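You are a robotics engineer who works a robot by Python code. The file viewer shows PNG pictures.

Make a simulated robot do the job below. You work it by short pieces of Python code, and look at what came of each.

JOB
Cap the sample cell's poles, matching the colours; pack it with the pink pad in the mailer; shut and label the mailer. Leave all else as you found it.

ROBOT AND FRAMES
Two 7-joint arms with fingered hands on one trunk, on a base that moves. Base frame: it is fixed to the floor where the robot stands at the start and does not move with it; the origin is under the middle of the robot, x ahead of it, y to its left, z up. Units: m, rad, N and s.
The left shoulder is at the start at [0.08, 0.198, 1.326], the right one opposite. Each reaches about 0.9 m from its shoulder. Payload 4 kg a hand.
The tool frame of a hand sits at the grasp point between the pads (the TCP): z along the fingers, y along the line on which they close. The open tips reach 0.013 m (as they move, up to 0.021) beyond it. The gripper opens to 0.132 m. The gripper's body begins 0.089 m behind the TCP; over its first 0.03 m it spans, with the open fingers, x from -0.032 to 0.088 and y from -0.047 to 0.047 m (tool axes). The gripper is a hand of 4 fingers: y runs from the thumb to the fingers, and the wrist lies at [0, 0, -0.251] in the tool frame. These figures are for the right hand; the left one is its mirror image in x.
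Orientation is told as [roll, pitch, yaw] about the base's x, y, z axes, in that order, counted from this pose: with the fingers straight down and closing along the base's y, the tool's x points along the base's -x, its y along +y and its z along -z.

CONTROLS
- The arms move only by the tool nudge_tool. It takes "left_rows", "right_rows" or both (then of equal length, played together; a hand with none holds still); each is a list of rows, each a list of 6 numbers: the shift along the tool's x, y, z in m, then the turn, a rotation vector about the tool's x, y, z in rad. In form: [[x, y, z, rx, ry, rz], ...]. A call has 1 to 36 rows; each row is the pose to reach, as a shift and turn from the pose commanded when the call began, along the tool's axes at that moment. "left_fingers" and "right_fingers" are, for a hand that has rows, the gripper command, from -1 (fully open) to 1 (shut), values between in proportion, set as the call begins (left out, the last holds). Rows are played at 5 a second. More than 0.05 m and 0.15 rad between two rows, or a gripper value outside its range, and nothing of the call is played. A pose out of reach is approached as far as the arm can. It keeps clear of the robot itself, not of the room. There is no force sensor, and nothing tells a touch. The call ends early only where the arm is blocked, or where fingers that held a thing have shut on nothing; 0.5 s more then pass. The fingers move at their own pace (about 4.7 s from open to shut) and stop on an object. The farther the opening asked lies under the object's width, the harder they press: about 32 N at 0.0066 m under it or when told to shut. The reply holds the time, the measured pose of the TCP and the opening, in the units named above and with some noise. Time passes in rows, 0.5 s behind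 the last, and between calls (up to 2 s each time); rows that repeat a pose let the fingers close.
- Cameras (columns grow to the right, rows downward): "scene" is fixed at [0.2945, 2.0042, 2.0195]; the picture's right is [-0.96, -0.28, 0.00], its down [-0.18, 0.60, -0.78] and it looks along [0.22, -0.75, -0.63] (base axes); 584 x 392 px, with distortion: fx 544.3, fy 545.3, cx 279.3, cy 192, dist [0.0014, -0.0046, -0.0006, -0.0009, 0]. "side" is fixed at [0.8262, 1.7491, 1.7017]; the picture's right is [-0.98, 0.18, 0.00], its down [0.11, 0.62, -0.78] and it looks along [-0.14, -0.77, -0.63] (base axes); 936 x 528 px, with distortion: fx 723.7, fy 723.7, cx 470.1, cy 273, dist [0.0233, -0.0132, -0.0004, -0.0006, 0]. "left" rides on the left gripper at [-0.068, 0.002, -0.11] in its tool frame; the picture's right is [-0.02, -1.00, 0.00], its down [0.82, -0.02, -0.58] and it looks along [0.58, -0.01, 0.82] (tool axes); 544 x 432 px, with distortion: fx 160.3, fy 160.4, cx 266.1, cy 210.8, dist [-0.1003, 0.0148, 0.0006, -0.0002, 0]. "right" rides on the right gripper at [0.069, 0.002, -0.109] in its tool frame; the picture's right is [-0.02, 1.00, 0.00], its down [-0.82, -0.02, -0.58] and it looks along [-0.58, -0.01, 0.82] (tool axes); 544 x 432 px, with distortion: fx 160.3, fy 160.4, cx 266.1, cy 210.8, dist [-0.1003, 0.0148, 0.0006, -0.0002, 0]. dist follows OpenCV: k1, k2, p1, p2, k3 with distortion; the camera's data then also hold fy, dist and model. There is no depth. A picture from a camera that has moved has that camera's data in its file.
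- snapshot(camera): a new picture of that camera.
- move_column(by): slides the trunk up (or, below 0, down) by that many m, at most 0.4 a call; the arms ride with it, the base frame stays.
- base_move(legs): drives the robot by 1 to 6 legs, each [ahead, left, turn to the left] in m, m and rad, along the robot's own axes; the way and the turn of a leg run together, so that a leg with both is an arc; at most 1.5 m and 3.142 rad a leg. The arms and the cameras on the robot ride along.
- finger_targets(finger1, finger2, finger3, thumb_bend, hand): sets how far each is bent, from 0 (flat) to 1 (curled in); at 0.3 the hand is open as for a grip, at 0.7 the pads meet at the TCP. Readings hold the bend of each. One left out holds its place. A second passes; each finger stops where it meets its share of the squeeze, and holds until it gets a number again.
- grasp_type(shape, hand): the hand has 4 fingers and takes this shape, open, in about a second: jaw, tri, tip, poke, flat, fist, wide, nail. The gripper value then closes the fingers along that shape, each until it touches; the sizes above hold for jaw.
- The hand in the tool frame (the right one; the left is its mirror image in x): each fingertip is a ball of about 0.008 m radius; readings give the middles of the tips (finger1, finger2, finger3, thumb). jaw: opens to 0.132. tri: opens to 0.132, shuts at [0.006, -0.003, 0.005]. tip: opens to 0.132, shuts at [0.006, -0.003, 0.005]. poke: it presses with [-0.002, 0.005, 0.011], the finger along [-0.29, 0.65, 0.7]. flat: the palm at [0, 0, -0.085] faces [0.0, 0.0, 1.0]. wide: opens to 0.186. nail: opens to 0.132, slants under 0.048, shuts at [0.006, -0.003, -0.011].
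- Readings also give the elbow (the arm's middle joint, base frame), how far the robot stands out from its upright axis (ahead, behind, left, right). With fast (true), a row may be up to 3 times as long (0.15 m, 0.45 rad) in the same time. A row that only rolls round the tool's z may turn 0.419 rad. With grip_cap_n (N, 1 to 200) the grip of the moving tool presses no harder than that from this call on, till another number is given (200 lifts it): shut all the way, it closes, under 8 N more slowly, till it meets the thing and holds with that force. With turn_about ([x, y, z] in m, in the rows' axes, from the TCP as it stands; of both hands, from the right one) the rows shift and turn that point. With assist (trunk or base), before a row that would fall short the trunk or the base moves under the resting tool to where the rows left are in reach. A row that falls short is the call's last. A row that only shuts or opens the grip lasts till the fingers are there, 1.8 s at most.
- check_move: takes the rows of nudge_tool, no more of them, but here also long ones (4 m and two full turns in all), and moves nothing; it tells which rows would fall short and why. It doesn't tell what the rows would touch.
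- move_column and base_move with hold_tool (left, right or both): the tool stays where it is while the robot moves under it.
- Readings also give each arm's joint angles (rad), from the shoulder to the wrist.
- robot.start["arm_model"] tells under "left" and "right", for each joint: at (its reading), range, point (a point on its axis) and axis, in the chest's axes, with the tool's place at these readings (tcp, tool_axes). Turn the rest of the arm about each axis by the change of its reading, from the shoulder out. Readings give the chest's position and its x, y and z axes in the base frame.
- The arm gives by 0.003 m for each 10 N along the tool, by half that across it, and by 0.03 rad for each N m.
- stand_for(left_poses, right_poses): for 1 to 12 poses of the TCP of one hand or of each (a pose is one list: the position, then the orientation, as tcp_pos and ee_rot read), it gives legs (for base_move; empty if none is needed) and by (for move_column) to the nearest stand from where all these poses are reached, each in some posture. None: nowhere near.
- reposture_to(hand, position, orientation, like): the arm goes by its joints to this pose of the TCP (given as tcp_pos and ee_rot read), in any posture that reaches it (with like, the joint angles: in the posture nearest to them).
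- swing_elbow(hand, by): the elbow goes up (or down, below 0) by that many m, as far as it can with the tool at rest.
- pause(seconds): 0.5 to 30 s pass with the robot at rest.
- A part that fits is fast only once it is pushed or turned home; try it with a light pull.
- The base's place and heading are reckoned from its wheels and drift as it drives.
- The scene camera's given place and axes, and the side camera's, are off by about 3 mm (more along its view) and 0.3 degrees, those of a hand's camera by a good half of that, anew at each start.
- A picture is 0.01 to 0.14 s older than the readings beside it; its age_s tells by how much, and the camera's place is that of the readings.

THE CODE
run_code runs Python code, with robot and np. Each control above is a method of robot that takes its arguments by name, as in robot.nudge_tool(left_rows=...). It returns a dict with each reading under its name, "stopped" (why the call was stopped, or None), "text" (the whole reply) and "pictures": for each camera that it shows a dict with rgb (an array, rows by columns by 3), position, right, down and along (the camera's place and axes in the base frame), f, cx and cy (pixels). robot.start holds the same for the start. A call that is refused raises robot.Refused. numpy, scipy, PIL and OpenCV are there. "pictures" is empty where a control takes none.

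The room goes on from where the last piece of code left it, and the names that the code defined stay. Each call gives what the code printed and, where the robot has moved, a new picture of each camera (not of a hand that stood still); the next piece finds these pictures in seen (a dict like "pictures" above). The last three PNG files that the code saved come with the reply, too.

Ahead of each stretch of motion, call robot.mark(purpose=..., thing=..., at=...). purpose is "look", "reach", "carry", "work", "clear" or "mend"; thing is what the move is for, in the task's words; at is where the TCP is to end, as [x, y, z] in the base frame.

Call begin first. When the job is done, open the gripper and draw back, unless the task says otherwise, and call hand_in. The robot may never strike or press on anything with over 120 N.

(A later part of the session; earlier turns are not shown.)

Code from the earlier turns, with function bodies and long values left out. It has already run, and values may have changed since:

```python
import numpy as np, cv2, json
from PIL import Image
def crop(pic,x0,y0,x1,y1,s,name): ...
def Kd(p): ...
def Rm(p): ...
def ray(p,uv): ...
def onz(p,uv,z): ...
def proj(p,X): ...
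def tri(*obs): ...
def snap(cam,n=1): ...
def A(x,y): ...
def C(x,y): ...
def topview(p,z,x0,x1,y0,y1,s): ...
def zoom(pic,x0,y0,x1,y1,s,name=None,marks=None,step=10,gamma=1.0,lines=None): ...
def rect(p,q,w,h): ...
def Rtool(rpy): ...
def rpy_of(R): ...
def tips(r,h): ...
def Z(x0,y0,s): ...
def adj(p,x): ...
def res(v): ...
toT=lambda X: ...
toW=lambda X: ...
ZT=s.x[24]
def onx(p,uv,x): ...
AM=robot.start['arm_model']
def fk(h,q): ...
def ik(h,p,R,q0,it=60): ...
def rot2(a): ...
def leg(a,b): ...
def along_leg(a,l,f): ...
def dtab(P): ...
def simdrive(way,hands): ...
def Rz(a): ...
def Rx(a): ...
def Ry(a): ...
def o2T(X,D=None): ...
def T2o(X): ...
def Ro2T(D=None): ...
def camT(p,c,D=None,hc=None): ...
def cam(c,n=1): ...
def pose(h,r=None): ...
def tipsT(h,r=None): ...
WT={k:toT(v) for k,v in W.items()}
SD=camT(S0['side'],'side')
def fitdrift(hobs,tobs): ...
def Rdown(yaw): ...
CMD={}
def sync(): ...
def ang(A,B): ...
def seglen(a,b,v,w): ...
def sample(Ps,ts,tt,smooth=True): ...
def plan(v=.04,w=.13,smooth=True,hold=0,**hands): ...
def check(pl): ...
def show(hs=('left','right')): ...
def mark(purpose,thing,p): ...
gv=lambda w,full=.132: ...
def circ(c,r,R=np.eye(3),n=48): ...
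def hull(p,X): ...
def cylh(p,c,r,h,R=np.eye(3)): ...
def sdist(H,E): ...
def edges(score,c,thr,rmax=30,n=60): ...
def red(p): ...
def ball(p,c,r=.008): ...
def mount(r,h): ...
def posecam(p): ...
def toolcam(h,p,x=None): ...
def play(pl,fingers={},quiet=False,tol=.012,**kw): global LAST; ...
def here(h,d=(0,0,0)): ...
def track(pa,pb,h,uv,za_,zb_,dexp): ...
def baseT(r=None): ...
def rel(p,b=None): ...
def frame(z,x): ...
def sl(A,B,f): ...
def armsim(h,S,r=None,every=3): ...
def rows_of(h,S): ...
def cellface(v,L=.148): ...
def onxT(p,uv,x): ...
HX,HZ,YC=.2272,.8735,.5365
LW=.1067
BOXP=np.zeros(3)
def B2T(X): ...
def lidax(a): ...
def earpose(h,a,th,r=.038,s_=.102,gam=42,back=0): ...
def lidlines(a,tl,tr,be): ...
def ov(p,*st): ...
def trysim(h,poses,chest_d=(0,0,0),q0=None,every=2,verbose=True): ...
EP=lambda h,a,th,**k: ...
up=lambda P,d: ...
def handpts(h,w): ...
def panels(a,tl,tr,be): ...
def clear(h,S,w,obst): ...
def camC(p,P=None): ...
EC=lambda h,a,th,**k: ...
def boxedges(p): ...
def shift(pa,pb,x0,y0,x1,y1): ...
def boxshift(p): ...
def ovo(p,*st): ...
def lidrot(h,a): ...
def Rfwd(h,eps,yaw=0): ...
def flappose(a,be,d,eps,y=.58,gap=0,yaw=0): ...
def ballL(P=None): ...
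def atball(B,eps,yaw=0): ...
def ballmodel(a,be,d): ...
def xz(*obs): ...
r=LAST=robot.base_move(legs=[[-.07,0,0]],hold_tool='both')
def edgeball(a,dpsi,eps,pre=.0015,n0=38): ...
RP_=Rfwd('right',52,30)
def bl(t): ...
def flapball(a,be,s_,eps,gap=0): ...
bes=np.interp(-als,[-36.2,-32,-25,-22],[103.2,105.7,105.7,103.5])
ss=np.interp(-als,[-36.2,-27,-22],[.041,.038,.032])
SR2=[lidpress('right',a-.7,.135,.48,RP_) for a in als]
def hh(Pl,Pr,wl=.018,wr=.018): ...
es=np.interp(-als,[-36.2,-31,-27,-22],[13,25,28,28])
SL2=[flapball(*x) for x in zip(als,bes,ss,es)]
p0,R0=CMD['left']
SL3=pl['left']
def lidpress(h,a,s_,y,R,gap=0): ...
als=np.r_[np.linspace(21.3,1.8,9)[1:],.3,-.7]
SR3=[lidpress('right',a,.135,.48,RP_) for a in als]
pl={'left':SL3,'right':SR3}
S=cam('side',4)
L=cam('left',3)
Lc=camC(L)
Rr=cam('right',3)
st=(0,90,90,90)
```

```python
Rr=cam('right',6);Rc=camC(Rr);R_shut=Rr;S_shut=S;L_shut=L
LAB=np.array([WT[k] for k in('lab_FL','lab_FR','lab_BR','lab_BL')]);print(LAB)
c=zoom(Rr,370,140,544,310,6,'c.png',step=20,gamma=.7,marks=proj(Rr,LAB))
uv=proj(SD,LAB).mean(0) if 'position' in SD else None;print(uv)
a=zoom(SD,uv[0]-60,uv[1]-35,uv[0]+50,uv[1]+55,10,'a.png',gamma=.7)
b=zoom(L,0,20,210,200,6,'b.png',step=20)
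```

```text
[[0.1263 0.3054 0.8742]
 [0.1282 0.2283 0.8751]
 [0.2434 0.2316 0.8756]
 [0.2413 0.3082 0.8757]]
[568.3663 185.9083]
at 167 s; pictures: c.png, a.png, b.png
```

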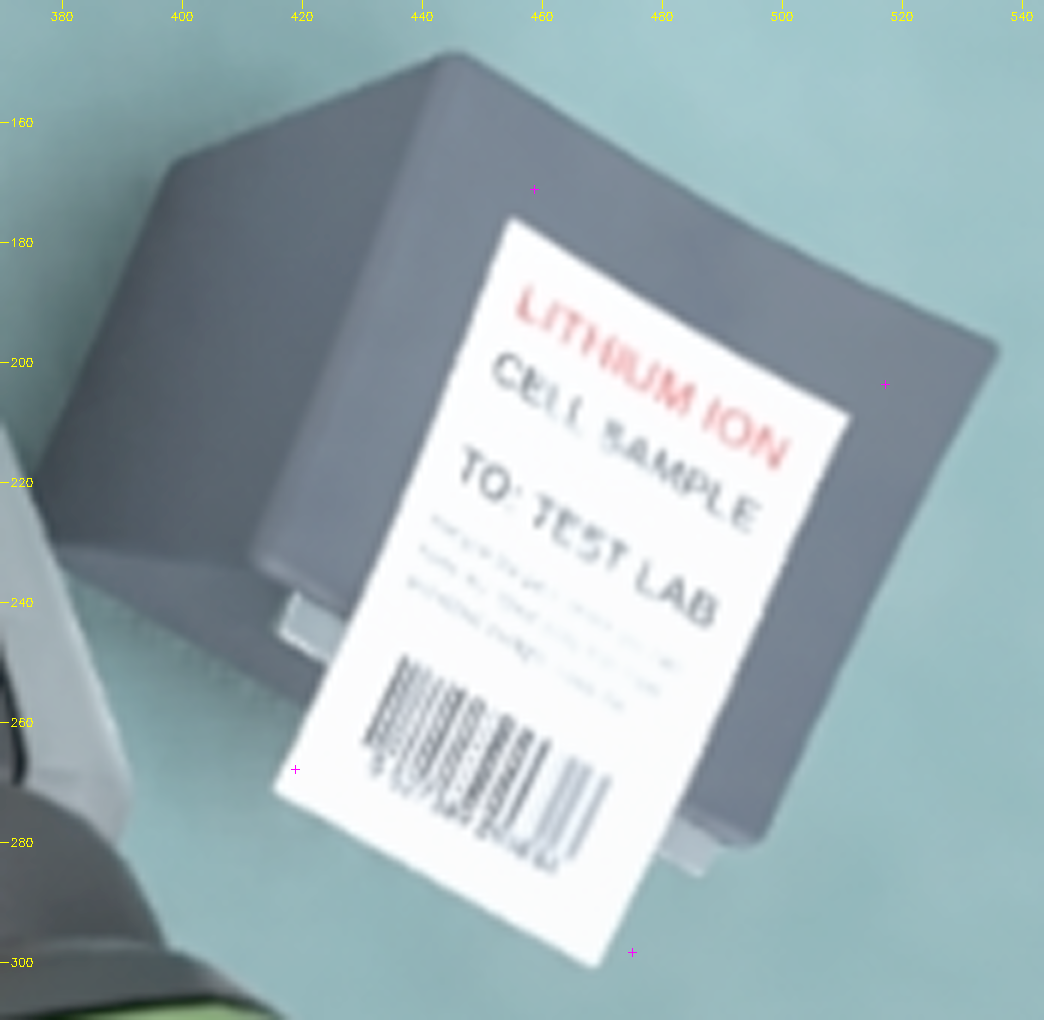

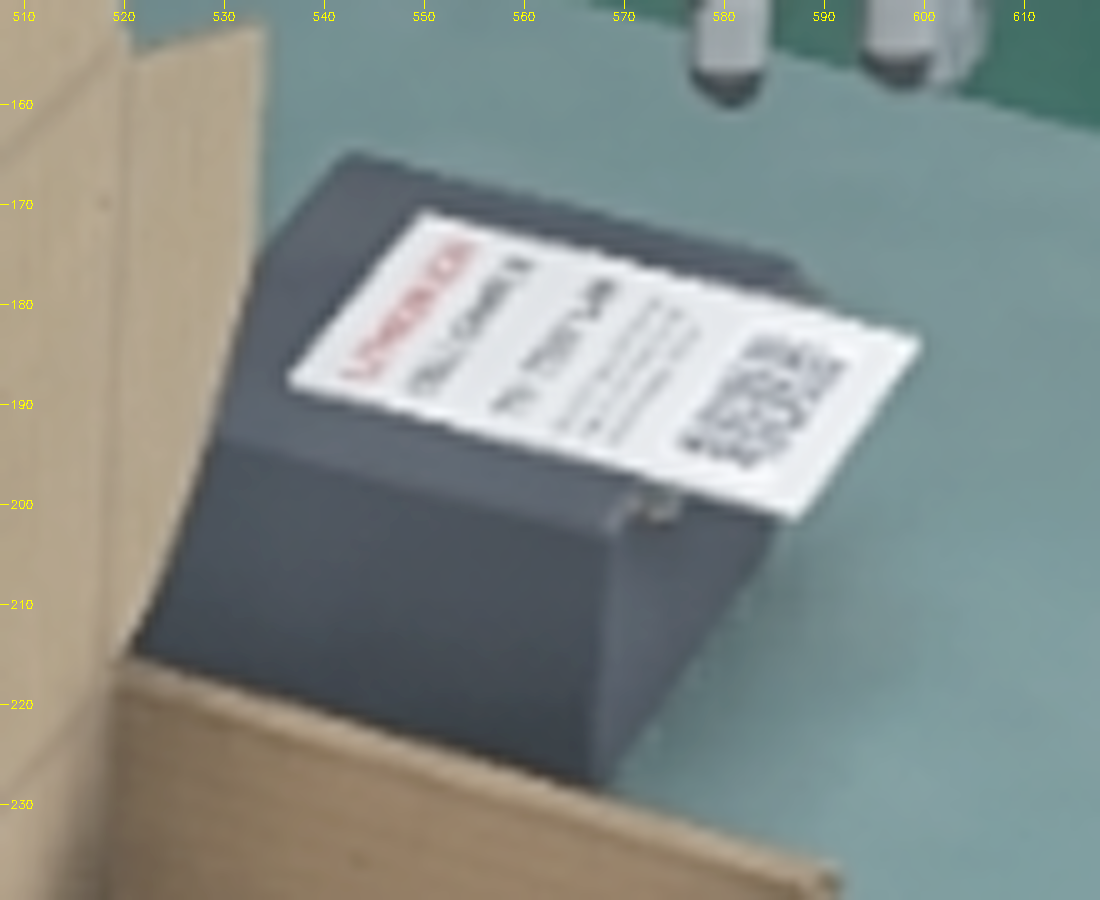

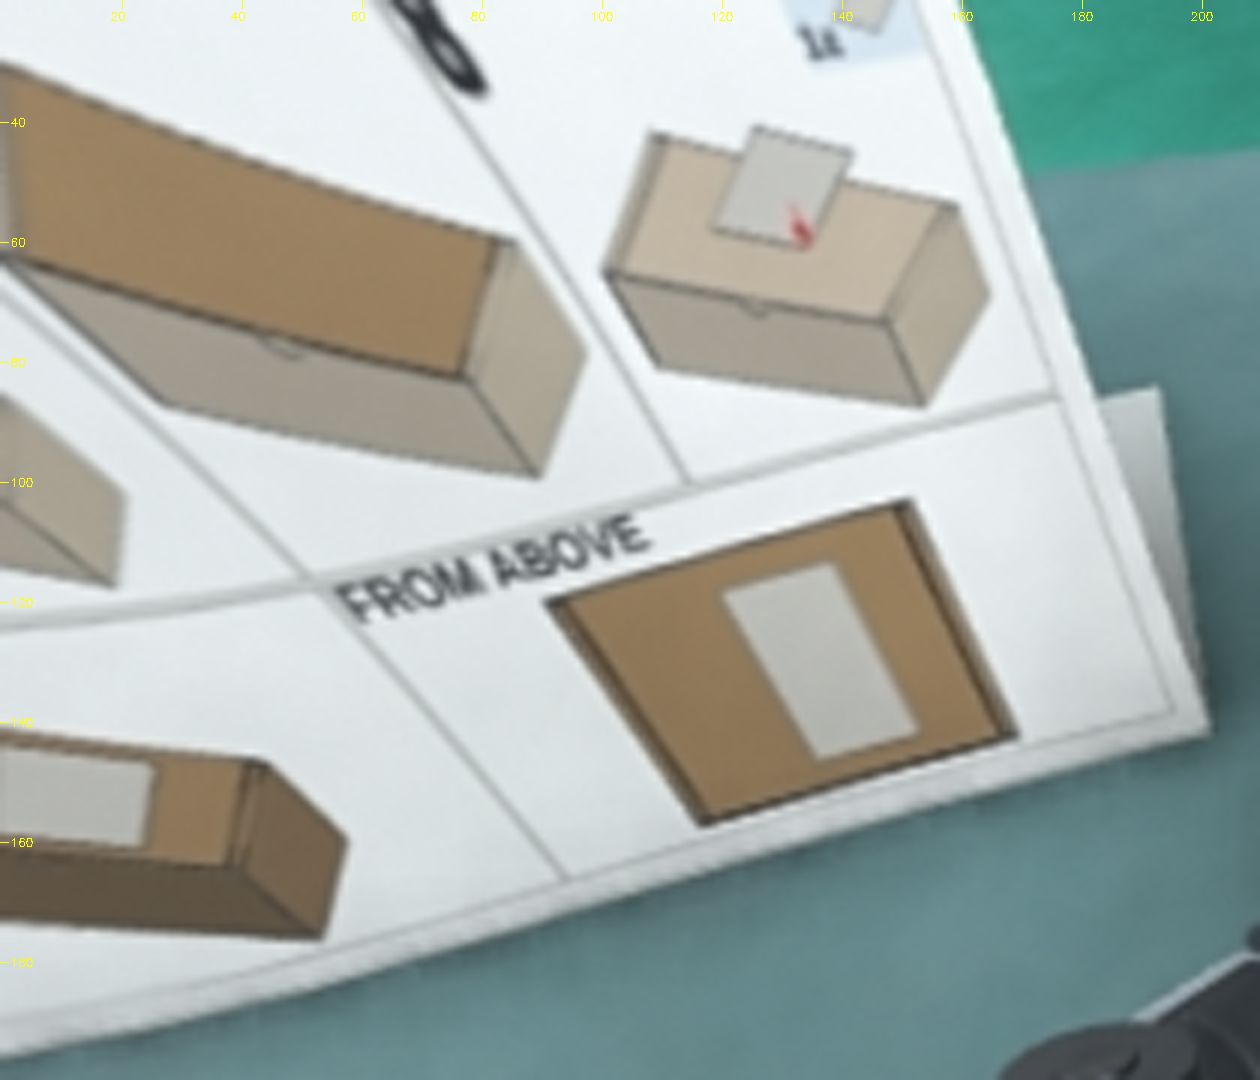

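```python
z=Z(0,20,6)
box=[z(544,603),z(911,498),z(1018,735),z(701,828)]
lab=[z(721,594),z(832,562),z(919,731),z(818,761)]
def nrm(p,uv):
    d=ray(p,uv) if True else None
    return d
print(ray(L,box[0]))
```

```text
(array([-0.012 ,  0.616 ,  1.0419]), array([ 0.6305,  0.6449, -0.4319]))
at 167 s; pictures: none, as the robot has not moved
```

```python
def und(p,uvs):
    K,d=Kd(p);return cv2.undistortPointsIter(np.array([uvs],float),K,d,None,None,(3,200,1e-10)).reshape(-1,2)
Hh,_=cv2.findHomography(und(L,box),np.array([[-119,77.5],[119,77.5],[119,-77.5],[-119,-77.5]]))
q=cv2.perspectiveTransform(und(L,lab)[None],Hh)[0];print(q,q.mean(0))
z=Z(370,140,6);zs=Z(508,150,10)
lr=[z(272,790),z(597,969),z(851,416),z(510,216)]
ls=[zs(796,521),zs(922,341),zs(423,211),zs(286,383)]
for k,a_,b_ in zip(('FL','FR','BR','BL'),lr,ls):
    print(k,tri((Rr,a_),(SD,b_)),onz(Rr,a_,.875),onz(SD,b_,.875))
z=Z(100,60,4)
for k,uv in(('box FL',z(28,376)),('box FR',z(793,824)),('box BR',z(1074,287))): print(k,onz(Rr,uv,.876))
z=Z(120,80,4)
for k,uv in(('box BL',z(388,96)),('box BR',z(968,72))): print(k,onz(L,uv,.876))
z=Z(455,200,7)
for k,uv in(('box FL',z(614,768)),('box BL',z(50,581)),('box BR',z(452,112))): print(k,onz(S,uv,.876))
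z=Z(370,140,6)
for k,uv in(('disp base BL',z(175,162)),): print(k,onz(Rr,uv,ZT))
for k,uv in(('plate FL',z(277,632)),('plate FR',z(700,878)),('top FL',z(250,566)),('top FR',z(755,850)),('top BL',z(452,50)),('top BR',z(1002,345))): print(k,onz(Rr,uv,.874))
print({k:np.round(v,4) for k,v in WT.items()})
```

```text
[[-17.4744  55.547 ]
 [ 56.159   55.4315]
 [ 56.5639 -57.0372]
 [-17.8068 -57.3783]] [19.3604 -0.8593]
FL (array([0.1203, 0.322 , 0.8864]), [0.0016194916216688913, 0.0016194916216688787]) [0.121  0.3085 0.875 ] [0.1265 0.3069 0.875 ]
FR (array([0.1192, 0.2603, 0.894 ]), [0.000949698896391949, 0.0009496988963917837]) [0.1224 0.2328 0.875 ] [0.1286 0.2286 0.875 ]
BR (array([0.2573, 0.1967, 0.8525]), [0.0011928469433332197, 0.0011928469433331661]) [0.2356 0.2335 0.875 ] [0.2441 0.2299 0.875 ]
BL (array([0.2442, 0.2996, 0.867 ]), [0.0018986095930645886, 0.0018986095930645776]) [0.2346 0.31   0.875 ] [0.2412 0.3085 0.875 ]
box FL [0.0718 0.6545 0.876 ]
box FR [0.0708 0.4202 0.876 ]
box BR [0.2229 0.4193 0.876 ]
box BL [0.2232 0.6573 0.876 ]
box BR [0.2219 0.4213 0.876 ]
box FL [0.0707 0.6573 0.876 ]
box BL [0.2262 0.6604 0.876 ]
box BR [0.2275 0.421  0.876 ]
disp base BL [0.2624 0.3279 0.7992]
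plate FL [0.1452 0.32   0.874 ]
plate FR [0.1463 0.2209 0.874 ]
top FL [0.1526 0.3301 0.874 ]
top FR [0.1558 0.2141 0.874 ]
top BL [0.258 0.332 0.874]
top BR [0.2607 0.2156 0.874 ]
{'lab_BL': array([0.2413, 0.3082, 0.8757]), 'lab_BR': array([0.2434, 0.2316, 0.8756]), 'lab_FL': array([0.1263, 0.3054, 0.8742]), 'lab_FR': array([0.1282, 0.2283, 0.8751]), 'disp_BRt': array([0.2695, 0.2126, 0.8746]), 'disp_FLt': array([0.1595, 0.3266, 0.8734]), 'disp_FRt': array([0.1641, 0.208 , 0.8732]), 'box_FRt': array([0.073 , 0.4182, 0.8752]), 'box_FRb': array([0.0739, 0.4162, 0.8012]), 'box_FLt': array([0.0757, 0.6528, 0.8729]), 'box_FLb': array([0.074 , 0.6545, 0.799 ]), 'box_BLt': array([0.2269, 0.6602, 0.8778]), 'box_BLb': array([0.2301, 0.6545, 0.7994]), 'earR_top': array([0.2271, 0.3649, 0.9938]), 'earL_top': array([0.2277, 0.7084, 0.996 ]), 'lid_TL': array([0.225 , 0.6439, 1.0255]), 'lid_TR': array([0.226 , 0.4343, 1.0263]), 'pad_BR': array([0.5571, 0.1517, 0.8151]), 'pad_BL': array([0.5683, 0.3263, 0.8182]), 'blackring': array([0.4937, 0.5344, 0.8925]), 'redring': array([0.3874, 0.5413, 0.8923]), 'vent': array([0.4397, 0.5382, 0.8913]), 'cap_top': array([0.0816, 0.9127, 0.8203]), 'card_TR': array([0.3706, 0.7312, 1.0655]), 'card_BR': array([0.2208, 0.7063, 0.8062]), 'card_TL': array([0.3017, 1.1454, 1.0634]), 'tab_FR': array([-0.    ,  0.0002,  0.7982]), 'tab_BR': array([ 0.6159, -0.001 ,  0.7989]), 'tab_BL': array([0.6157, 1.1974, 0.7991])}
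at 167 s; pictures: none, as the robot has not moved
```

```python
def Rlab(eps,sg,yaw=0):
    e=np.radians(eps);return Rz(np.radians(yaw))@frame([np.cos(e),0,-np.sin(e)],[0,sg,0])
def boxpts(x0,x1,y0,y1,z0,z1,d=.004):
    X,Y,Zz=[np.linspace(a,b,max(2,int((b-a)/d)+1)) for a,b in((x0,x1),(y0,y1),(z0,z1))]
    G=np.array(np.meshgrid(X,Y,Zz)).reshape(3,-1).T
    m=(G[:,0]==x0)|(G[:,0]==x1)|(G[:,1]==y0)|(G[:,1]==y1)|(G[:,2]==z1);return G[m]
BOXC=boxpts(.0705,.2265,.418,.658,ZT,.8765,.003);DISP=np.vstack([boxpts(.155,.27,.208,.33,ZT,.874),boxpts(.147,.16,.218,.32,.87,.874)])
LABC=boxpts(.122,.242,.229,.309,.8748,.875);TAB=boxpts(0,.3,.05,.7,ZT-.001,ZT,.006)
for sg in(1,-1):
    p0,R0=CMD['right'];Rg=Rlab(0,sg,1.2)
    W=[(p0+[-.003,-.003,.022],R0),(np.array([.065,.39,.925]),sl(R0,Rg,.4)),(np.array([.06,.29,.89]),sl(R0,Rg,.88)),(np.array([.085,.268,.877]),Rg)]
    pl=plan(right=W);Sq=pl['right'];print(sg,len(Sq),clear('right',Sq,.02,np.vstack([BOXC,DISP,LABC,TAB])))
    print(check(pl)['text'][:200])
    more=[(np.array([.13,.268,.875]),Rg),(np.array([.11,.268,.92]),Rlab(12,sg)),(np.array([.11,.35,.95]),Rlab(15,sg)),(np.array([.11,.43,.95]),Rlab(18,sg)),(np.array([.105,.518,.94]),Rlab(21,sg)),(np.array([.105,.518,.915]),Rlab(21,sg)),(np.array([.06,.518,.9]),Rlab(21,sg))]
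    trysim('right',Sq+more)
    print(check({'right':W+more})['text'][:300])
```

```text
1 13 [20 20 20 21 27 37 40 45 56 54 43 33 22]
check 13 every row is in reach
right fingertips at the last pose, as now bent (base frame): [[0.326, 0.613, 0.894], [0.303, 0.585, 0.894], [0.303, 0.585, 0.861], [0.326, 0.613, 0.862]]
every row is in reach
right fingertips at the last pose, as now bent (base frame): [[0.326, 0.613, 0.894], [0.303, 0.585, 0.894], [0.303, 0.585, 0.861], [0.326, 0.613, 0.862]]
right 0 [-0.18 -0.41  1.36  1.18  0.73 -1.78  1.79] 0.0 [-0.31  0.35  0.99]
right 2 [-0.2  -0.58  1.31  1.43  0.54 -1.66  1.59] 0.0 [-0.36  0.34  0.97]
right 4 [-0.18 -0.71  1.19  1.66  0.36 -1.46  1.32] 0.0 [-0.4   0.33  0.95]
right 6 [-0.13 -0.77  1.03  1.8   0.21 -1.17  1.02] 0.0 [-0.44  0.33  0.93]
right 8 [-0.02 -0.79  0.85  1.86  0.16 -0.8   0.64] 0.0001 [-0.48  0.33  0.92]
right 10 [ 0.13 -0.74  0.66  1.84  0.44 -0.44 -0.03] 0.0001 [-0.49  0.34  0.91]
right 12 [ 0.28 -0.38  0.17  1.89  1.33 -0.37 -1.13] 0.0 [-0.46  0.35  0.88]
right 14 [ 0.23 -0.52  0.66  1.79  0.59 -0.71 -0.21] 0.0 [-0.43  0.34  0.9 ]
right 16 [-0.35 -0.51  0.83  1.75 -0.16 -1.03  0.67] 0.0 [-0.4   0.33  0.91]
right 18 [-0.61 -0.38  0.78  1.59 -0.37 -1.16  0.98] 0.0 [-0.37  0.35  0.91]
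right 19 [-0.69 -0.5   0.76  1.7  -0.45 -1.19  1.09] 0.0 [-0.4   0.33  0.91]
check 11 every row is in reach
right fingertips at the last pose, as now bent (base frame): [[0.478, 0.812, 0.913], [0.454, 0.785, 0.913], [0.446, 0.792, 0.882], [0.47, 0.82, 0.884]]
every row is in reach
right fingertips at the last pose, as now bent (base frame): [[0.478, 0.812, 0.913], [0.454, 0.785, 0.913], [0.446, 0.792, 0.882], [0.47, 0.82, 0.884]]
-1 16 [20 20 19 18 21 28 37 43 49 53 48 47 42 35 29 22]
check 16 every row is in reach
right fingertips at the last pose, as now bent (base frame): [[0.303, 0.585, 0.862], [0.326, 0.613, 0.862], [0.327, 0.612, 0.895], [0.303, 0.585, 0.894]]
every row is in reach
right fingertips at the last pose, as now bent (base frame): [[0.303, 0.585, 0.862], [0.326, 0.613, 0.862], [0.327, 0.612, 0.895], [0.303, 0.585, 0.894]]
right 0 [-0.15 -0.42  1.37  1.17  0.8  -1.77  1.84] 0.0 [-0.31  0.34  0.99]
right 2 [-0.04 -0.6   1.35  1.34  0.87 -1.6   1.87] 0.0 [-0.35  0.33  0.97]
right 4 [ 0.08 -0.74  1.3   1.48  0.97 -1.43  1.87] 0.0 [-0.4   0.33  0.96]
right 6 [ 0.19 -0.83  1.23  1.55  1.07 -1.25  1.85] 0.0 [-0.43  0.34  0.95]
right 8 [ 0.28 -0.86  1.14  1.58  1.18 -1.07  1.82] 0.0 [-0.45  0.34  0.95]
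right 10 [ 0.33 -0.87  1.04  1.57  1.31 -0.89  1.78] 0.0 [-0.46  0.35  0.94]
right 12 [ 0.35 -0.85  0.94  1.56  1.46 -0.7   1.73] 0.0 [-0.47  0.36  0.93]
right 14 [ 0.32 -0.79  0.84  1.53  1.6  -0.49  1.67] 0.0 [-0.47  0.36  0.92]
right 16 [ 0.24 -0.57  0.8   1.34  1.64 -0.3   1.66] 0.0001 [-0.42  0.34  0.91]
right 18 [ 0.05 -1.15  1.65  1.14  0.53 -0.38  2.8 ] 0.032 [-0.44  0.33  1.01]
right 20 [-0.23 -1.03  1.65  0.99  0.35 -0.38  3.  ] 0.1095 [-0.42  0.33  1.01]
right 22 [-0.26 -1.15  1.65  1.01  0.32 -0.26  3.  ] 0.108 [-0.44  0.32  1.01]
check 11 right hand would fall short: row 7, 8, 9, 10, 11 (row 7: the arm would meet the robot's body; short by 0.068 m and 0.052 rad; another posture of the arm reaches the last pose; with assist the robot looks for a place from which the rows are in reach)
right fingertips at the last pose, as now bent (base frame): [[0.446, 0.793, 0.884], [0.47, 0.82, 0.884], [0.479, 0.811, 0.914], [0.454, 0.785, 0.913]]
right hand would fall short: row 7, 8, 9, 10, 11 (row 7: the arm would meet the robot's body; short by 0.068 m and 0.052 rad; another posture of the arm reaches the last pose; with assist the robot looks for a place from which the rows are in reach)
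right fingertips at the last pose, as now bent (ba
at 167 s; pictures: scene, side
```

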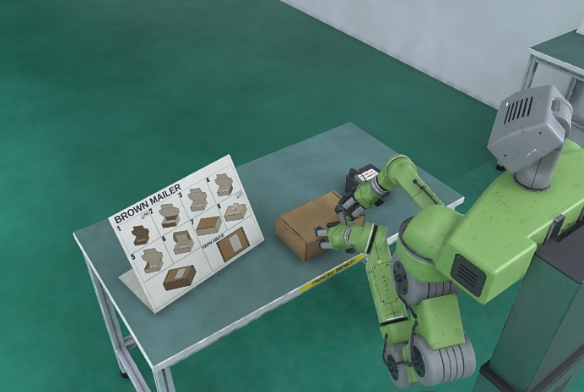

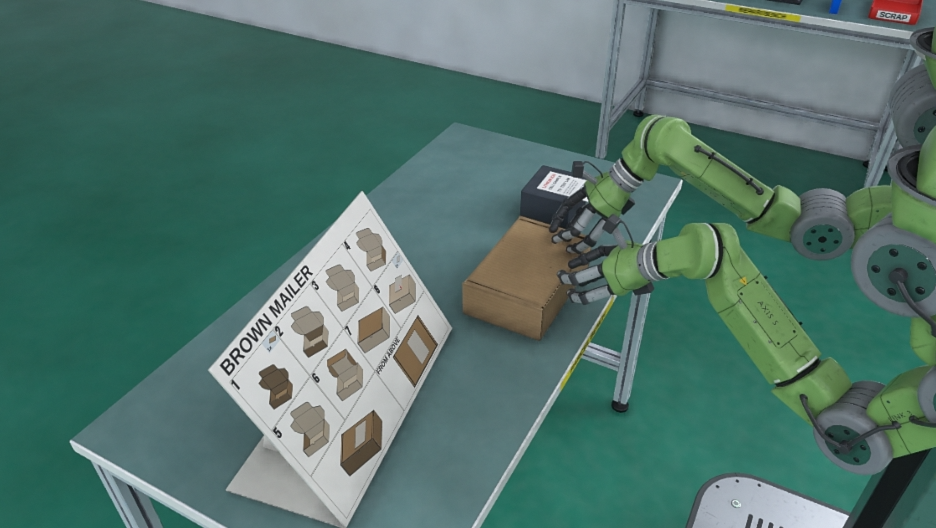

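```python
P=lidpress('right',-1.5,.135,.48,RP_)
mark('work','mailer lid: press it home',P[0])
play({'right':[P,P]})
print(tipsT('right'))
S1=cam('side',4);L1=cam('left',3)
p0,R0=CMD['right'];Rg=Rlab(7,1,1.2)
W=[(p0+[-.003,-.003,.024],R0),(np.array([.068,.39,.925]),sl(R0,Rg,.4)),(np.array([.066,.29,.895]),sl(R0,Rg,.88)),(np.array([.088,.269,.881]),Rg)]
pl=plan(right=W,v=[.015,.04,.04,.02]);print(clear('right',pl['right'],.024,np.vstack([BOXC,DISP,LABC,TAB])))
assert 'every row' in check(pl)['text']
mark('reach','label',W[-1][0])
play(pl,fingers={'right':gv(.022,.186)})
S=cam('side',4);L=cam('left',3);Rr=cam('right',4)
a=np.hstack([zoom(S1,455,250,610,345,5),zoom(S,455,250,610,345,5)]);Image.fromarray(a).save('a.png')
b=np.vstack([zoom(L1,200,85,420,215,5,step=20),zoom(L,200,85,420,215,5,step=20)]);Image.fromarray(b).save('b.png')
c=zoom(Rr,180,90,360,270,6,'c.png',step=20,marks=proj(Rr,LAB))
boxshift(S)
```

```text
right t 167.9 p [0.1069 0.474  0.8978] err mm [0.1 1.  1.8] rot err [-0.005  0.003  0.002] w 0.0176 q [-0.178, -0.38, 1.318, 1.133, 0.744, -1.735, 1.792] elbow [-0.3065  0.3506  0.9815]
[[0.1302 0.469  0.9043]
 [0.1049 0.455  0.8825]
 [0.089  0.4828 0.883 ]
 [0.1133 0.4962 0.9056]]
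[14 20 20 19 20 26 36 39 46 55 51 48 40 26]
check 14 every row is in reach
right fingertips at the last pose, as now bent (base frame): [[0.331, 0.61, 0.897], [0.307, 0.583, 0.897], [0.304, 0.585, 0.865], [0.328, 0.613, 0.865]]
!! stopped in row 13 (right hand): the arm was blocked (arm near the robot's body); the commanded pose is now the measured one ["stopped in row 13 (right hand): the arm was blocked (arm near the robot's body); the commanded pose is now the measured one"]
OFF COURSE
right t 171.1 p [0.0684 0.3171 0.9055] err mm [-19.6  48.1  24.5] rot err [ 0.293  0.243 -0.093] w 0.0228 q [0.061, -0.775, 0.874, 1.826, 0.311, -0.84, 0.431] elbow [-0.4661  0.3366  0.9233]
Traceback (most recent call last):
  File "code91", line 11, in <module>
    play(pl,fingers={'right':gv(.022,.186)})
    ~~~~^^^^^^^^^^^^^^^^^^^^^^^^^^^^^^^^^^^^
  File "code19", line 25, in play
    print('OFF COURSE');show(pl);raise RuntimeError('stopped')
                                 ^^^^^^^^^^^^^^^^^^^^^^^^^^^^^
RuntimeError: stopped
at 171 s; pictures: scene, right, side
```

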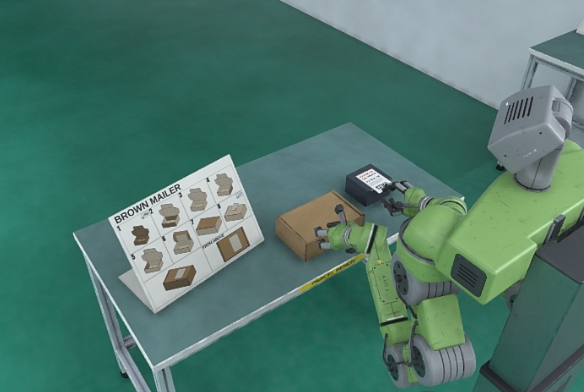

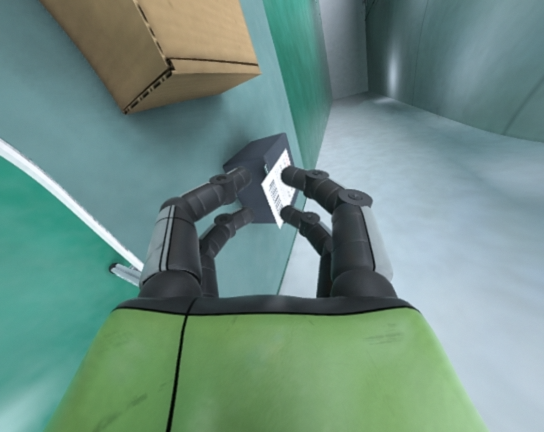

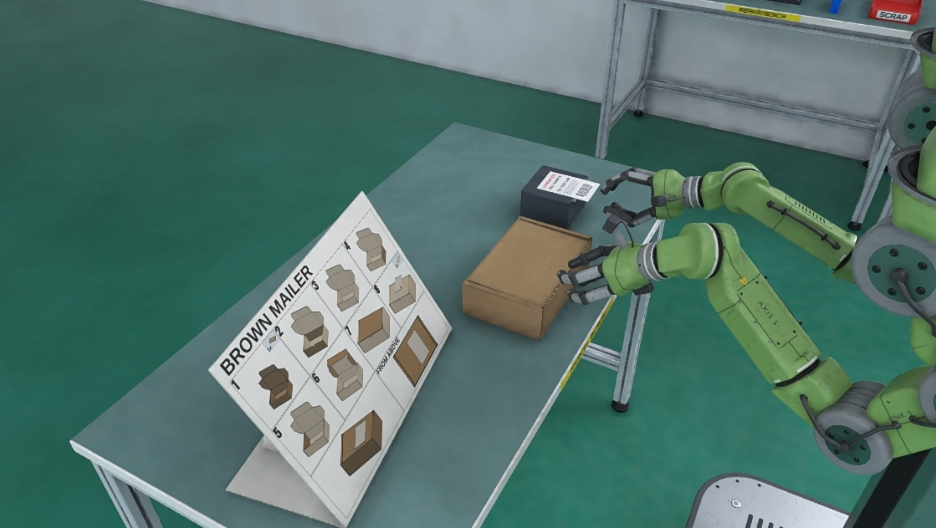

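```python
print(LAST['text'])
CMD['right']=pose('right')
S=cam('side',4);L=cam('left',3);Rr=cam('right',4)
a=np.hstack([zoom(S1,455,250,610,345,5),zoom(S,455,250,610,345,5)]);Image.fromarray(a).save('a.png')
b=np.vstack([zoom(L1,200,85,420,215,5,step=20),zoom(L,200,85,420,215,5,step=20)]);Image.fromarray(b).save('b.png')
c=zoom(Rr,110,20,330,250,5,'c.png',step=20,marks=proj(Rr,LAB))
boxshift(S); print(baseT(),o2T(LAST['chest position']))
```

```text
time: 171.1
left_tcp_pos: [0.498, 0.8864, 0.9219]
left_ee_rot: [-0.001, -0.945, -0.873]
left_gripper_width: 0.0181
left_shape: wide
left_bend: [0.64, 0.64, 0.65, 0.65]
left_fingertips: [[-0.0179, 0.0166, 0.0046], [0.018, 0.017, 0.0048], [0.0176, -0.017, 0.0049], [-0.0179, -0.0176, 0.0052]]
left_joint angles: [-0.368, -0.73, 1.042, 1.831, 0.218, -1.442, 2.189]
left_elbow: [0.2456, 1.2867, 0.9314]
right_tcp_pos: [0.3297, 0.6488, 0.9055]
right_ee_rot: [1.191, 0.283, -2.41]
right_gripper_width: 0.0228
right_shape: wide
right_bend: [0.63, 0.63, 0.63, 0.63]
right_fingertips: [[0.0179, 0.0189, 0.0043], [-0.0177, 0.0185, 0.0064], [-0.0185, -0.0186, 0.0054], [0.0174, -0.0184, 0.0052]]
right_joint angles: [0.061, -0.775, 0.874, 1.826, 0.311, -0.84, 0.431]
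right_elbow: [-0.056, 1.0194, 0.9233]
right joints allow a turn about the tool's z of: [2.618, -3.491]
trunk travel left (down, up): [-0.618, 0.222]
robot x, y, heading: [0.0626, 1.169, -0.728]
stands out: [0.573, 0.275, 0.31, 0.275]
chest position: [0.0626, 1.1725, 1.2074]
chest axes: [[0.7438, -0.6684, -0.0009], [0.6684, 0.7438, -0.0001], [0.0007, -0.0005, 1.0]]
stopped in row 13 (right hand): the arm was blocked (arm near the robot's body); the commanded pose is now the measured one
BL 1.0 [0.6646 0.5084] [-1.8  0.6  0. ]
FL 0.999 [0.7232 0.2605] [-1.4 -0.   0. ]
FR 0.815 [-0.1412 -1.109 ] [ 1.6 -3.3  0. ]
[-0.4773  0.5271  0.0011] [-0.4796  0.5297  1.2074]
at 171 s; pictures: a.png, b.png, c.png
```

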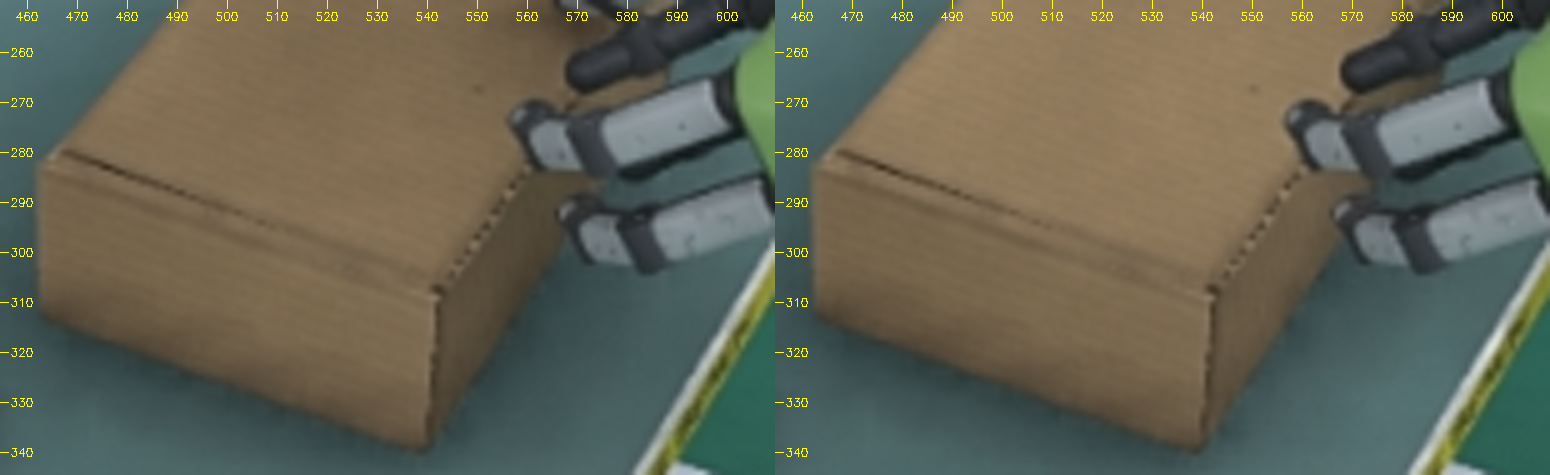

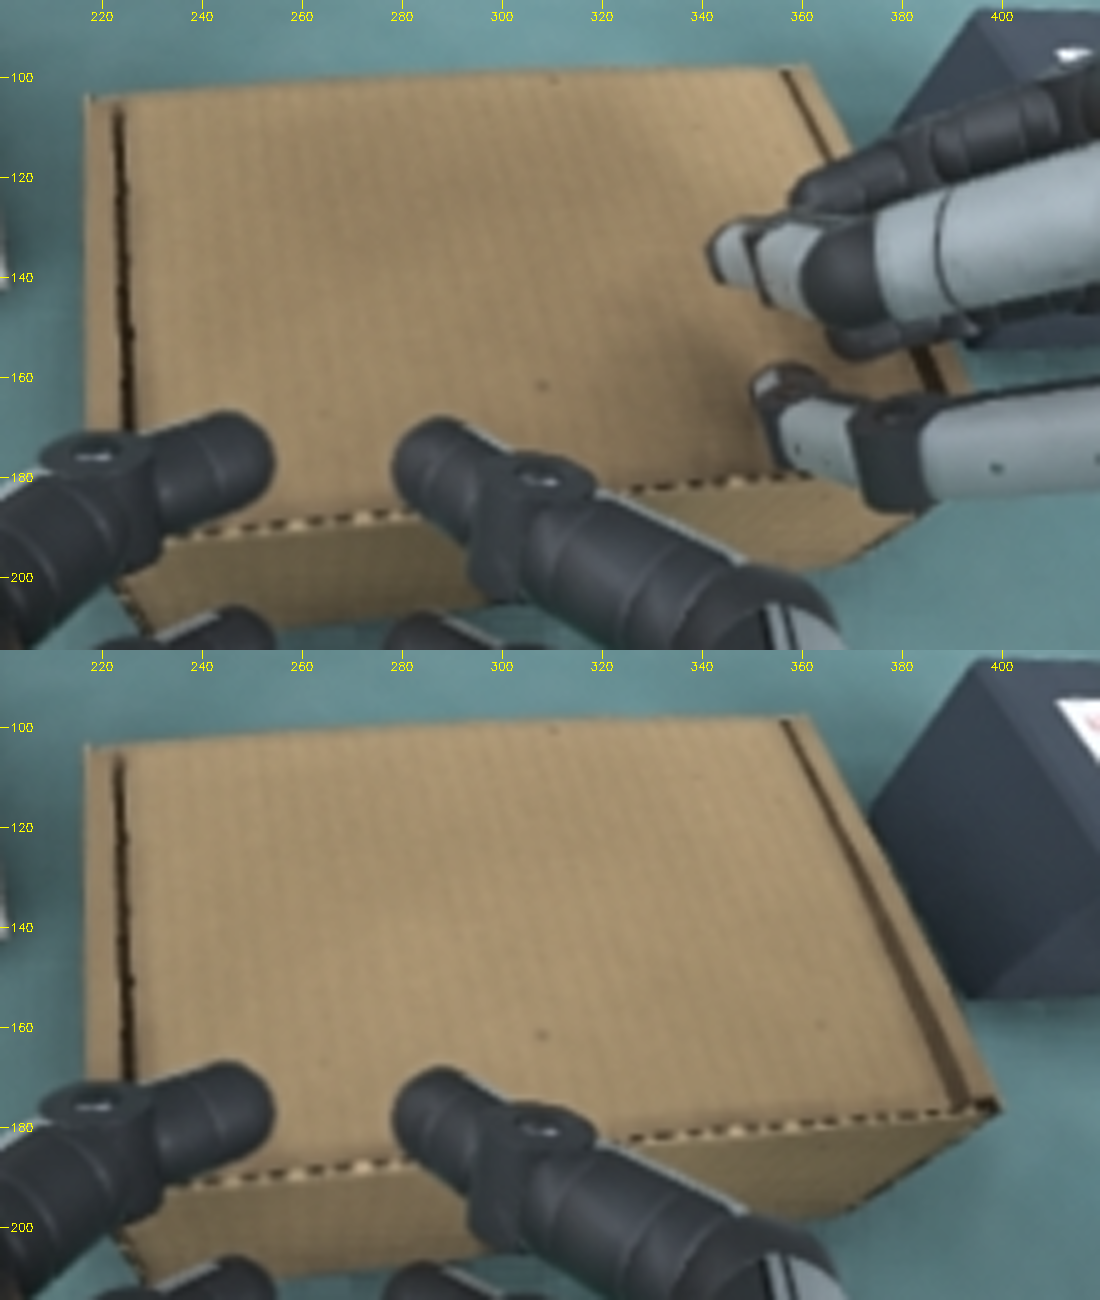

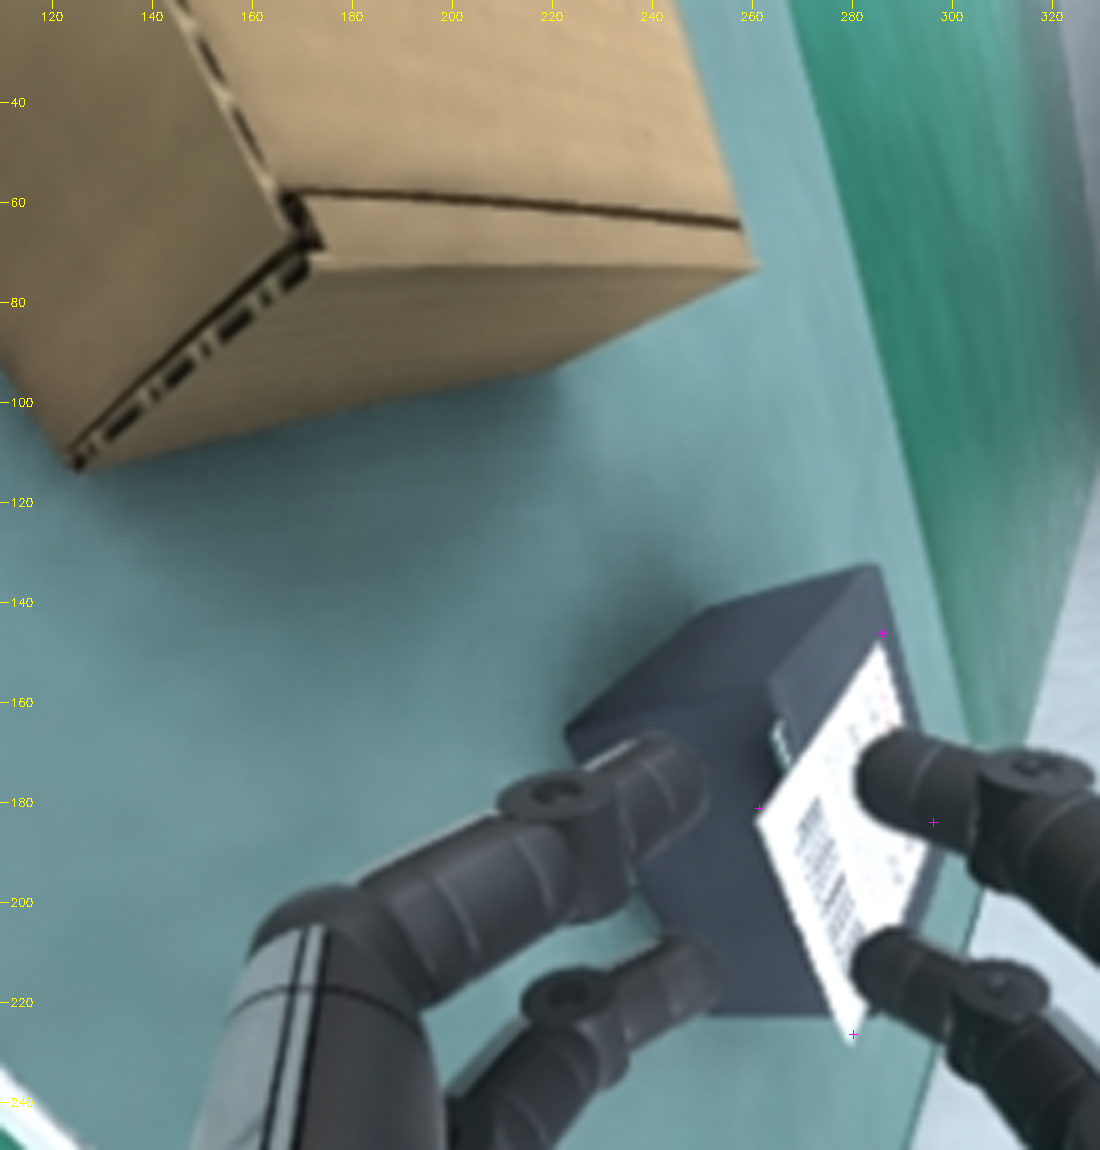

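```python
z=Z(110,20,5);R_two=Rr
o2={'FL':z(755,820),'FR':z(851,1046),'BL':z(880,641)}
for k,i in(('FL',0),('FR',1),('BL',3)):
    print(k,tri((Rr,o2[k]),(R_shut,lr[i])),tri((Rr,o2[k]),(SD,ls[i])))
print(AM['right']['range'])
p0,R0=CMD['right']
Wp=[(np.array([.088,.269,.881]),Rlab(7,1,1.2)),(np.array([.13,.269,.875]),Rlab(3,1,1.2)),(np.array([.11,.268,.92]),Rlab(15,1)),(np.array([.11,.35,.95]),Rlab(17,1)),(np.array([.11,.43,.95]),Rlab(18,1)),(np.array([.105,.518,.94]),Rlab(21,1)),(np.array([.105,.518,.915]),Rlab(21,1)),(np.array([.06,.518,.9]),Rlab(21,1))]
Sq=plan(right=Wp)['right']
for d in([0,0,0],[-.07,0,0],[-.07,-.06,0],[-.05,0,-.05]):
    print(d);trysim('right',Sq,chest_d=np.array(d),every=1)
```

```text
FL (array([0.1215, 0.3055, 0.8738]), [0.0012285716425694919, 0.0012285716425696994]) (array([0.1284, 0.3011, 0.8707]), [0.00026216851152077877, 0.0002621685115207574])
FR (array([0.1225, 0.23  , 0.8751]), [0.0015900301657967273, 0.0015900301657967443]) (array([0.1308, 0.2211, 0.8709]), [0.000594012700527436, 0.000594012700527151])
BL (array([0.2357, 0.308 , 0.8751]), [0.0014838464232451768, 0.001483846423245264]) (array([0.2425, 0.3054, 0.8734]), [0.0004887740736812589, 0.0004887740736813751])
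[[-1.8675, 1.8675], [-1.15192, 2.16421], [-0.45379, 1.65806], [0.03491, 2.56563], [-2.86234, 2.86234], [-2.86234, 2.86234], [-3.00197, 3.00197]]
[0, 0, 0]
right 0 [ 0.16 -0.74  0.79  1.81  0.45 -0.69  0.11] 0.0 [-0.47  0.34  0.92]
right 1 [ 0.23 -0.67  0.68  1.79  0.65 -0.58 -0.23] 0.0 [-0.47  0.35  0.91]
right 2 [ 0.27 -0.58  0.55  1.78  0.86 -0.5  -0.58] 0.0 [-0.46  0.35  0.9 ]
right 3 [ 0.24 -0.42  0.45  1.69  0.99 -0.4  -0.78] 0.0 [-0.43  0.34  0.89]
right 4 [ 0.23 -0.47  0.58  1.65  0.79 -0.46 -0.55] 0.0001 [-0.42  0.34  0.89]
right 5 [ 0.23 -0.59  0.79  1.71  0.58 -0.73 -0.19] 0.0 [-0.43  0.34  0.91]
right 6 [ 0.16 -0.62  0.87  1.73  0.46 -0.81 -0.03] 0.0 [-0.42  0.33  0.92]
right 7 [ 0.   -0.65  0.92  1.74  0.23 -0.85  0.21] 0.0001 [-0.42  0.33  0.92]
right 8 [-0.14 -0.64  0.94  1.72  0.05 -0.89  0.41] 0.0 [-0.42  0.33  0.92]
right 9 [-0.27 -0.61  0.94  1.7  -0.1  -0.95  0.58] 0.0 [-0.41  0.33  0.92]
right 10 [-0.4  -0.56  0.94  1.66 -0.22 -1.03  0.73] 0.0 [-0.39  0.33  0.92]
right 11 [-0.54 -0.48  0.94  1.59 -0.31 -1.14  0.89] 0.0001 [-0.38  0.35  0.92]
right 12 [-0.61 -0.44  0.93  1.54 -0.34 -1.19  0.96] 0.0 [-0.37  0.35  0.92]
right 13 [-0.61 -0.44  0.88  1.52 -0.4  -1.12  1.01] 0.0 [-0.38  0.35  0.92]
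right 14 [-0.69 -0.56  0.87  1.62 -0.47 -1.16  1.11] 0.0 [-0.4   0.33  0.92]
[-0.07, 0, 0]
right 0 [ 0.12 -0.51  0.8   1.58  0.39 -0.71  0.19] 0.0 [-0.47  0.33  0.91]
right 1 [ 0.18 -0.46  0.71  1.56  0.53 -0.57 -0.12] 0.0 [-0.47  0.33  0.9 ]
right 2 [ 0.21 -0.38  0.59  1.55  0.73 -0.47 -0.46] 0.0 [-0.46  0.33  0.89]
right 3 [ 0.19 -0.21  0.45  1.47  0.88 -0.35 -0.7 ] 0.0 [-0.43  0.32  0.89]
right 4 [ 0.18 -0.26  0.59  1.42  0.7  -0.42 -0.48] 0.0001 [-0.43  0.32  0.9 ]
right 5 [ 0.18 -0.37  0.8   1.46  0.5  -0.7  -0.14] 0.0 [-0.43  0.32  0.91]
right 6 [ 0.13 -0.39  0.87  1.48  0.41 -0.79  0.01] 0.0 [-0.43  0.32  0.92]
right 7 [ 0.   -0.4   0.92  1.48  0.23 -0.84  0.21] 0.0 [-0.42  0.33  0.92]
right 8 [-0.11 -0.4   0.93  1.47  0.08 -0.87  0.37] 0.0 [-0.42  0.34  0.93]
right 9 [-0.22 -0.37  0.93  1.45 -0.05 -0.91  0.52] 0.0 [-0.41  0.34  0.93]
right 10 [-0.32 -0.33  0.92  1.42 -0.16 -0.97  0.65] 0.0 [-0.4   0.35  0.93]
right 11 [-0.44 -0.26  0.91  1.36 -0.26 -1.05  0.8 ] 0.0 [-0.39  0.37  0.93]
right 12 [-0.5  -0.22  0.9   1.32 -0.3  -1.09  0.87] 0.0 [-0.39  0.38  0.94]
right 13 [-0.51 -0.23  0.85  1.31 -0.36 -1.02  0.9 ] 0.0 [-0.39  0.37  0.93]
right 14 [-0.56 -0.36  0.86  1.42 -0.4  -1.05  0.98] 0.0 [-0.43  0.36  0.92]
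[-0.07, -0.06, 0]
right 0 [-0.08 -0.52  0.81  1.58  0.05 -0.69  0.52] 0.0 [-0.47  0.27  0.91]
right 1 [-0.02 -0.5   0.75  1.55  0.1  -0.52  0.28] 0.0002 [-0.47  0.27  0.91]
right 2 [ 0.02 -0.45  0.68  1.51  0.21 -0.36 -0.  ] 0.0 [-0.47  0.27  0.9 ]
right 3 [ 0.02 -0.3   0.6   1.39  0.28 -0.22 -0.17] 0.0001 [-0.44  0.27  0.9 ]
right 4 [ 0.01 -0.32  0.67  1.37  0.19 -0.33 -0.02] 0.0001 [-0.43  0.27  0.9 ]
right 5 [ 0.01 -0.4   0.83  1.46  0.19 -0.66  0.15] 0.0 [-0.43  0.27  0.92]
right 6 [-0.05 -0.4   0.88  1.48  0.13 -0.77  0.26] 0.0 [-0.43  0.27  0.92]
right 7 [-0.17 -0.38  0.91  1.47 -0.02 -0.86  0.45] 0.0001 [-0.42  0.28  0.93]
right 8 [-0.28 -0.35  0.91  1.44 -0.14 -0.92  0.6 ] 0.0 [-0.41  0.29  0.93]
right 9 [-0.38 -0.3   0.9   1.41 -0.23 -0.97  0.72] 0.0 [-0.4   0.3   0.93]
right 10 [-0.47 -0.23  0.89  1.35 -0.31 -1.03  0.83] 0.0 [-0.39  0.31  0.93]
right 11 [-0.58 -0.14  0.86  1.27 -0.38 -1.11  0.95] 0.0 [-0.38  0.33  0.94]
right 12 [-0.63 -0.09  0.84  1.22 -0.4  -1.15  1.02] 0.0 [-0.37  0.35  0.94]
right 13 [-0.63 -0.1   0.79  1.21 -0.46 -1.09  1.06] 0.0 [-0.38  0.34  0.93]
right 14 [-0.7  -0.23  0.82  1.31 -0.49 -1.14  1.13] 0.0 [-0.41  0.33  0.92]
[-0.05, 0, -0.05]
right 0 [ 0.13 -0.59  0.91  1.7   0.41 -0.87  0.26] 0.0001 [-0.46  0.33  0.87]
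right 1 [ 0.19 -0.55  0.82  1.69  0.52 -0.73 -0.01] 0.0002 [-0.46  0.33  0.86]
right 2 [ 0.22 -0.49  0.72  1.67  0.65 -0.61 -0.29] 0.0002 [-0.46  0.33  0.85]
right 3 [ 0.2  -0.35  0.63  1.56  0.71 -0.48 -0.45] 0.0001 [-0.43  0.33  0.85]
right 4 [ 0.2  -0.36  0.71  1.54  0.61 -0.57 -0.29] 0.0001 [-0.42  0.32  0.86]
right 5 [ 0.19 -0.43  0.89  1.59  0.51 -0.87 -0.03] 0.0 [-0.42  0.32  0.87]
right 6 [ 0.14 -0.44  0.95  1.6   0.44 -0.96  0.09] 0.0 [-0.41  0.33  0.88]
right 7 [ 0.   -0.45  1.    1.6   0.28 -1.02  0.27] 0.0 [-0.41  0.33  0.88]
right 8 [-0.12 -0.44  1.01  1.59  0.14 -1.05  0.4 ] 0.0 [-0.4   0.34  0.88]
right 9 [-0.23 -0.41  1.01  1.56  0.02 -1.09  0.53] 0.0 [-0.4   0.34  0.89]
right 10 [-0.34 -0.37  1.01  1.52 -0.08 -1.14  0.65] 0.0 [-0.39  0.35  0.89]
right 11 [-0.47 -0.3   1.    1.46 -0.18 -1.21  0.78] 0.0 [-0.37  0.37  0.89]
right 12 [-0.53 -0.26  0.99  1.41 -0.22 -1.25  0.85] 0.0 [-0.37  0.38  0.89]
right 13 [-0.53 -0.28  0.94  1.41 -0.27 -1.18  0.88] 0.0 [-0.38  0.37  0.89]
right 14 [-0.6  -0.42  0.95  1.53 -0.32 -1.21  0.95] 0.0 [-0.41  0.36  0.88]
at 171 s; pictures: none, as the robot has not moved
```

```python
mark('mend','room for the right elbow',CMD['right'][0])
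LAST=robot.base_move(legs=[[-.07,0,0]],hold_tool='both');print(LAST['stopped'],baseT());show();sync()
Rg=Rlab(6,1,1.0)
W=[(np.array([.076,.277,.885]),sl(CMD['right'][1],Rg,.85)),(np.array([.096,.268,.878]),Rg)]
pl=plan(right=W,v=.02,w=.09);print(clear('right',pl['right'],.024,np.vstack([BOXC,DISP,LABC,TAB])))
assert 'every row' in check(pl)['text']
mark('reach','label',W[-1][0])
play(pl)
S=cam('side',4);L=cam('left',3);Rr=cam('right',4)
LABh=np.array([[.1215,.3055,.8745],[.1225,.230,.8745],[.2365,.2325,.875],[.2357,.308,.875]])
c=zoom(Rr,180,90,360,270,6,'c.png',step=20,marks=proj(Rr,LABh))
a=zoom(S,510,150,660,250,7,'a.png',marks=proj(S,tipsT('right')))
b=zoom(L,380,60,544,200,7,'b.png',step=20)
```

```text
None [-0.5494  0.5274  0.0001]
left t 173.8 p [0.0364 0.6052 0.9211] err mm [-0.1  0.6 -0.8] rot err [ 0.001 -0.001 -0.004] w 0.0181 q [-0.288, -0.494, 1.045, 1.585, 0.278, -1.419, 2.11] elbow [-0.4341  0.7183  0.9338]
right t 173.8 p [0.0684 0.3164 0.9054] err mm [-0.  -0.7 -0.1] rot err [ 0.     0.004 -0.003] w 0.0228 q [0.047, -0.534, 0.885, 1.595, 0.298, -0.866, 0.461] elbow [-0.4646  0.3299  0.9189]
[48 43 40 33 21]
check 5 every row is in reach
right fingertips at the last pose, as now bent (base frame): [[0.334, 0.604, 0.898], [0.312, 0.576, 0.897], [0.308, 0.579, 0.86], [0.331, 0.607, 0.86]]
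right t 175.7 p [0.096  0.268  0.8775] err mm [-0.   0.  -0.5] rot err [0.001 0.005 0.005] w 0.0228 q [0.211, -0.314, 0.506, 1.545, 0.827, -0.417, -0.607] elbow [-0.4548  0.3304  0.8896]
at 176 s; pictures: scene, right, side, c.png, a.png, b.png
```

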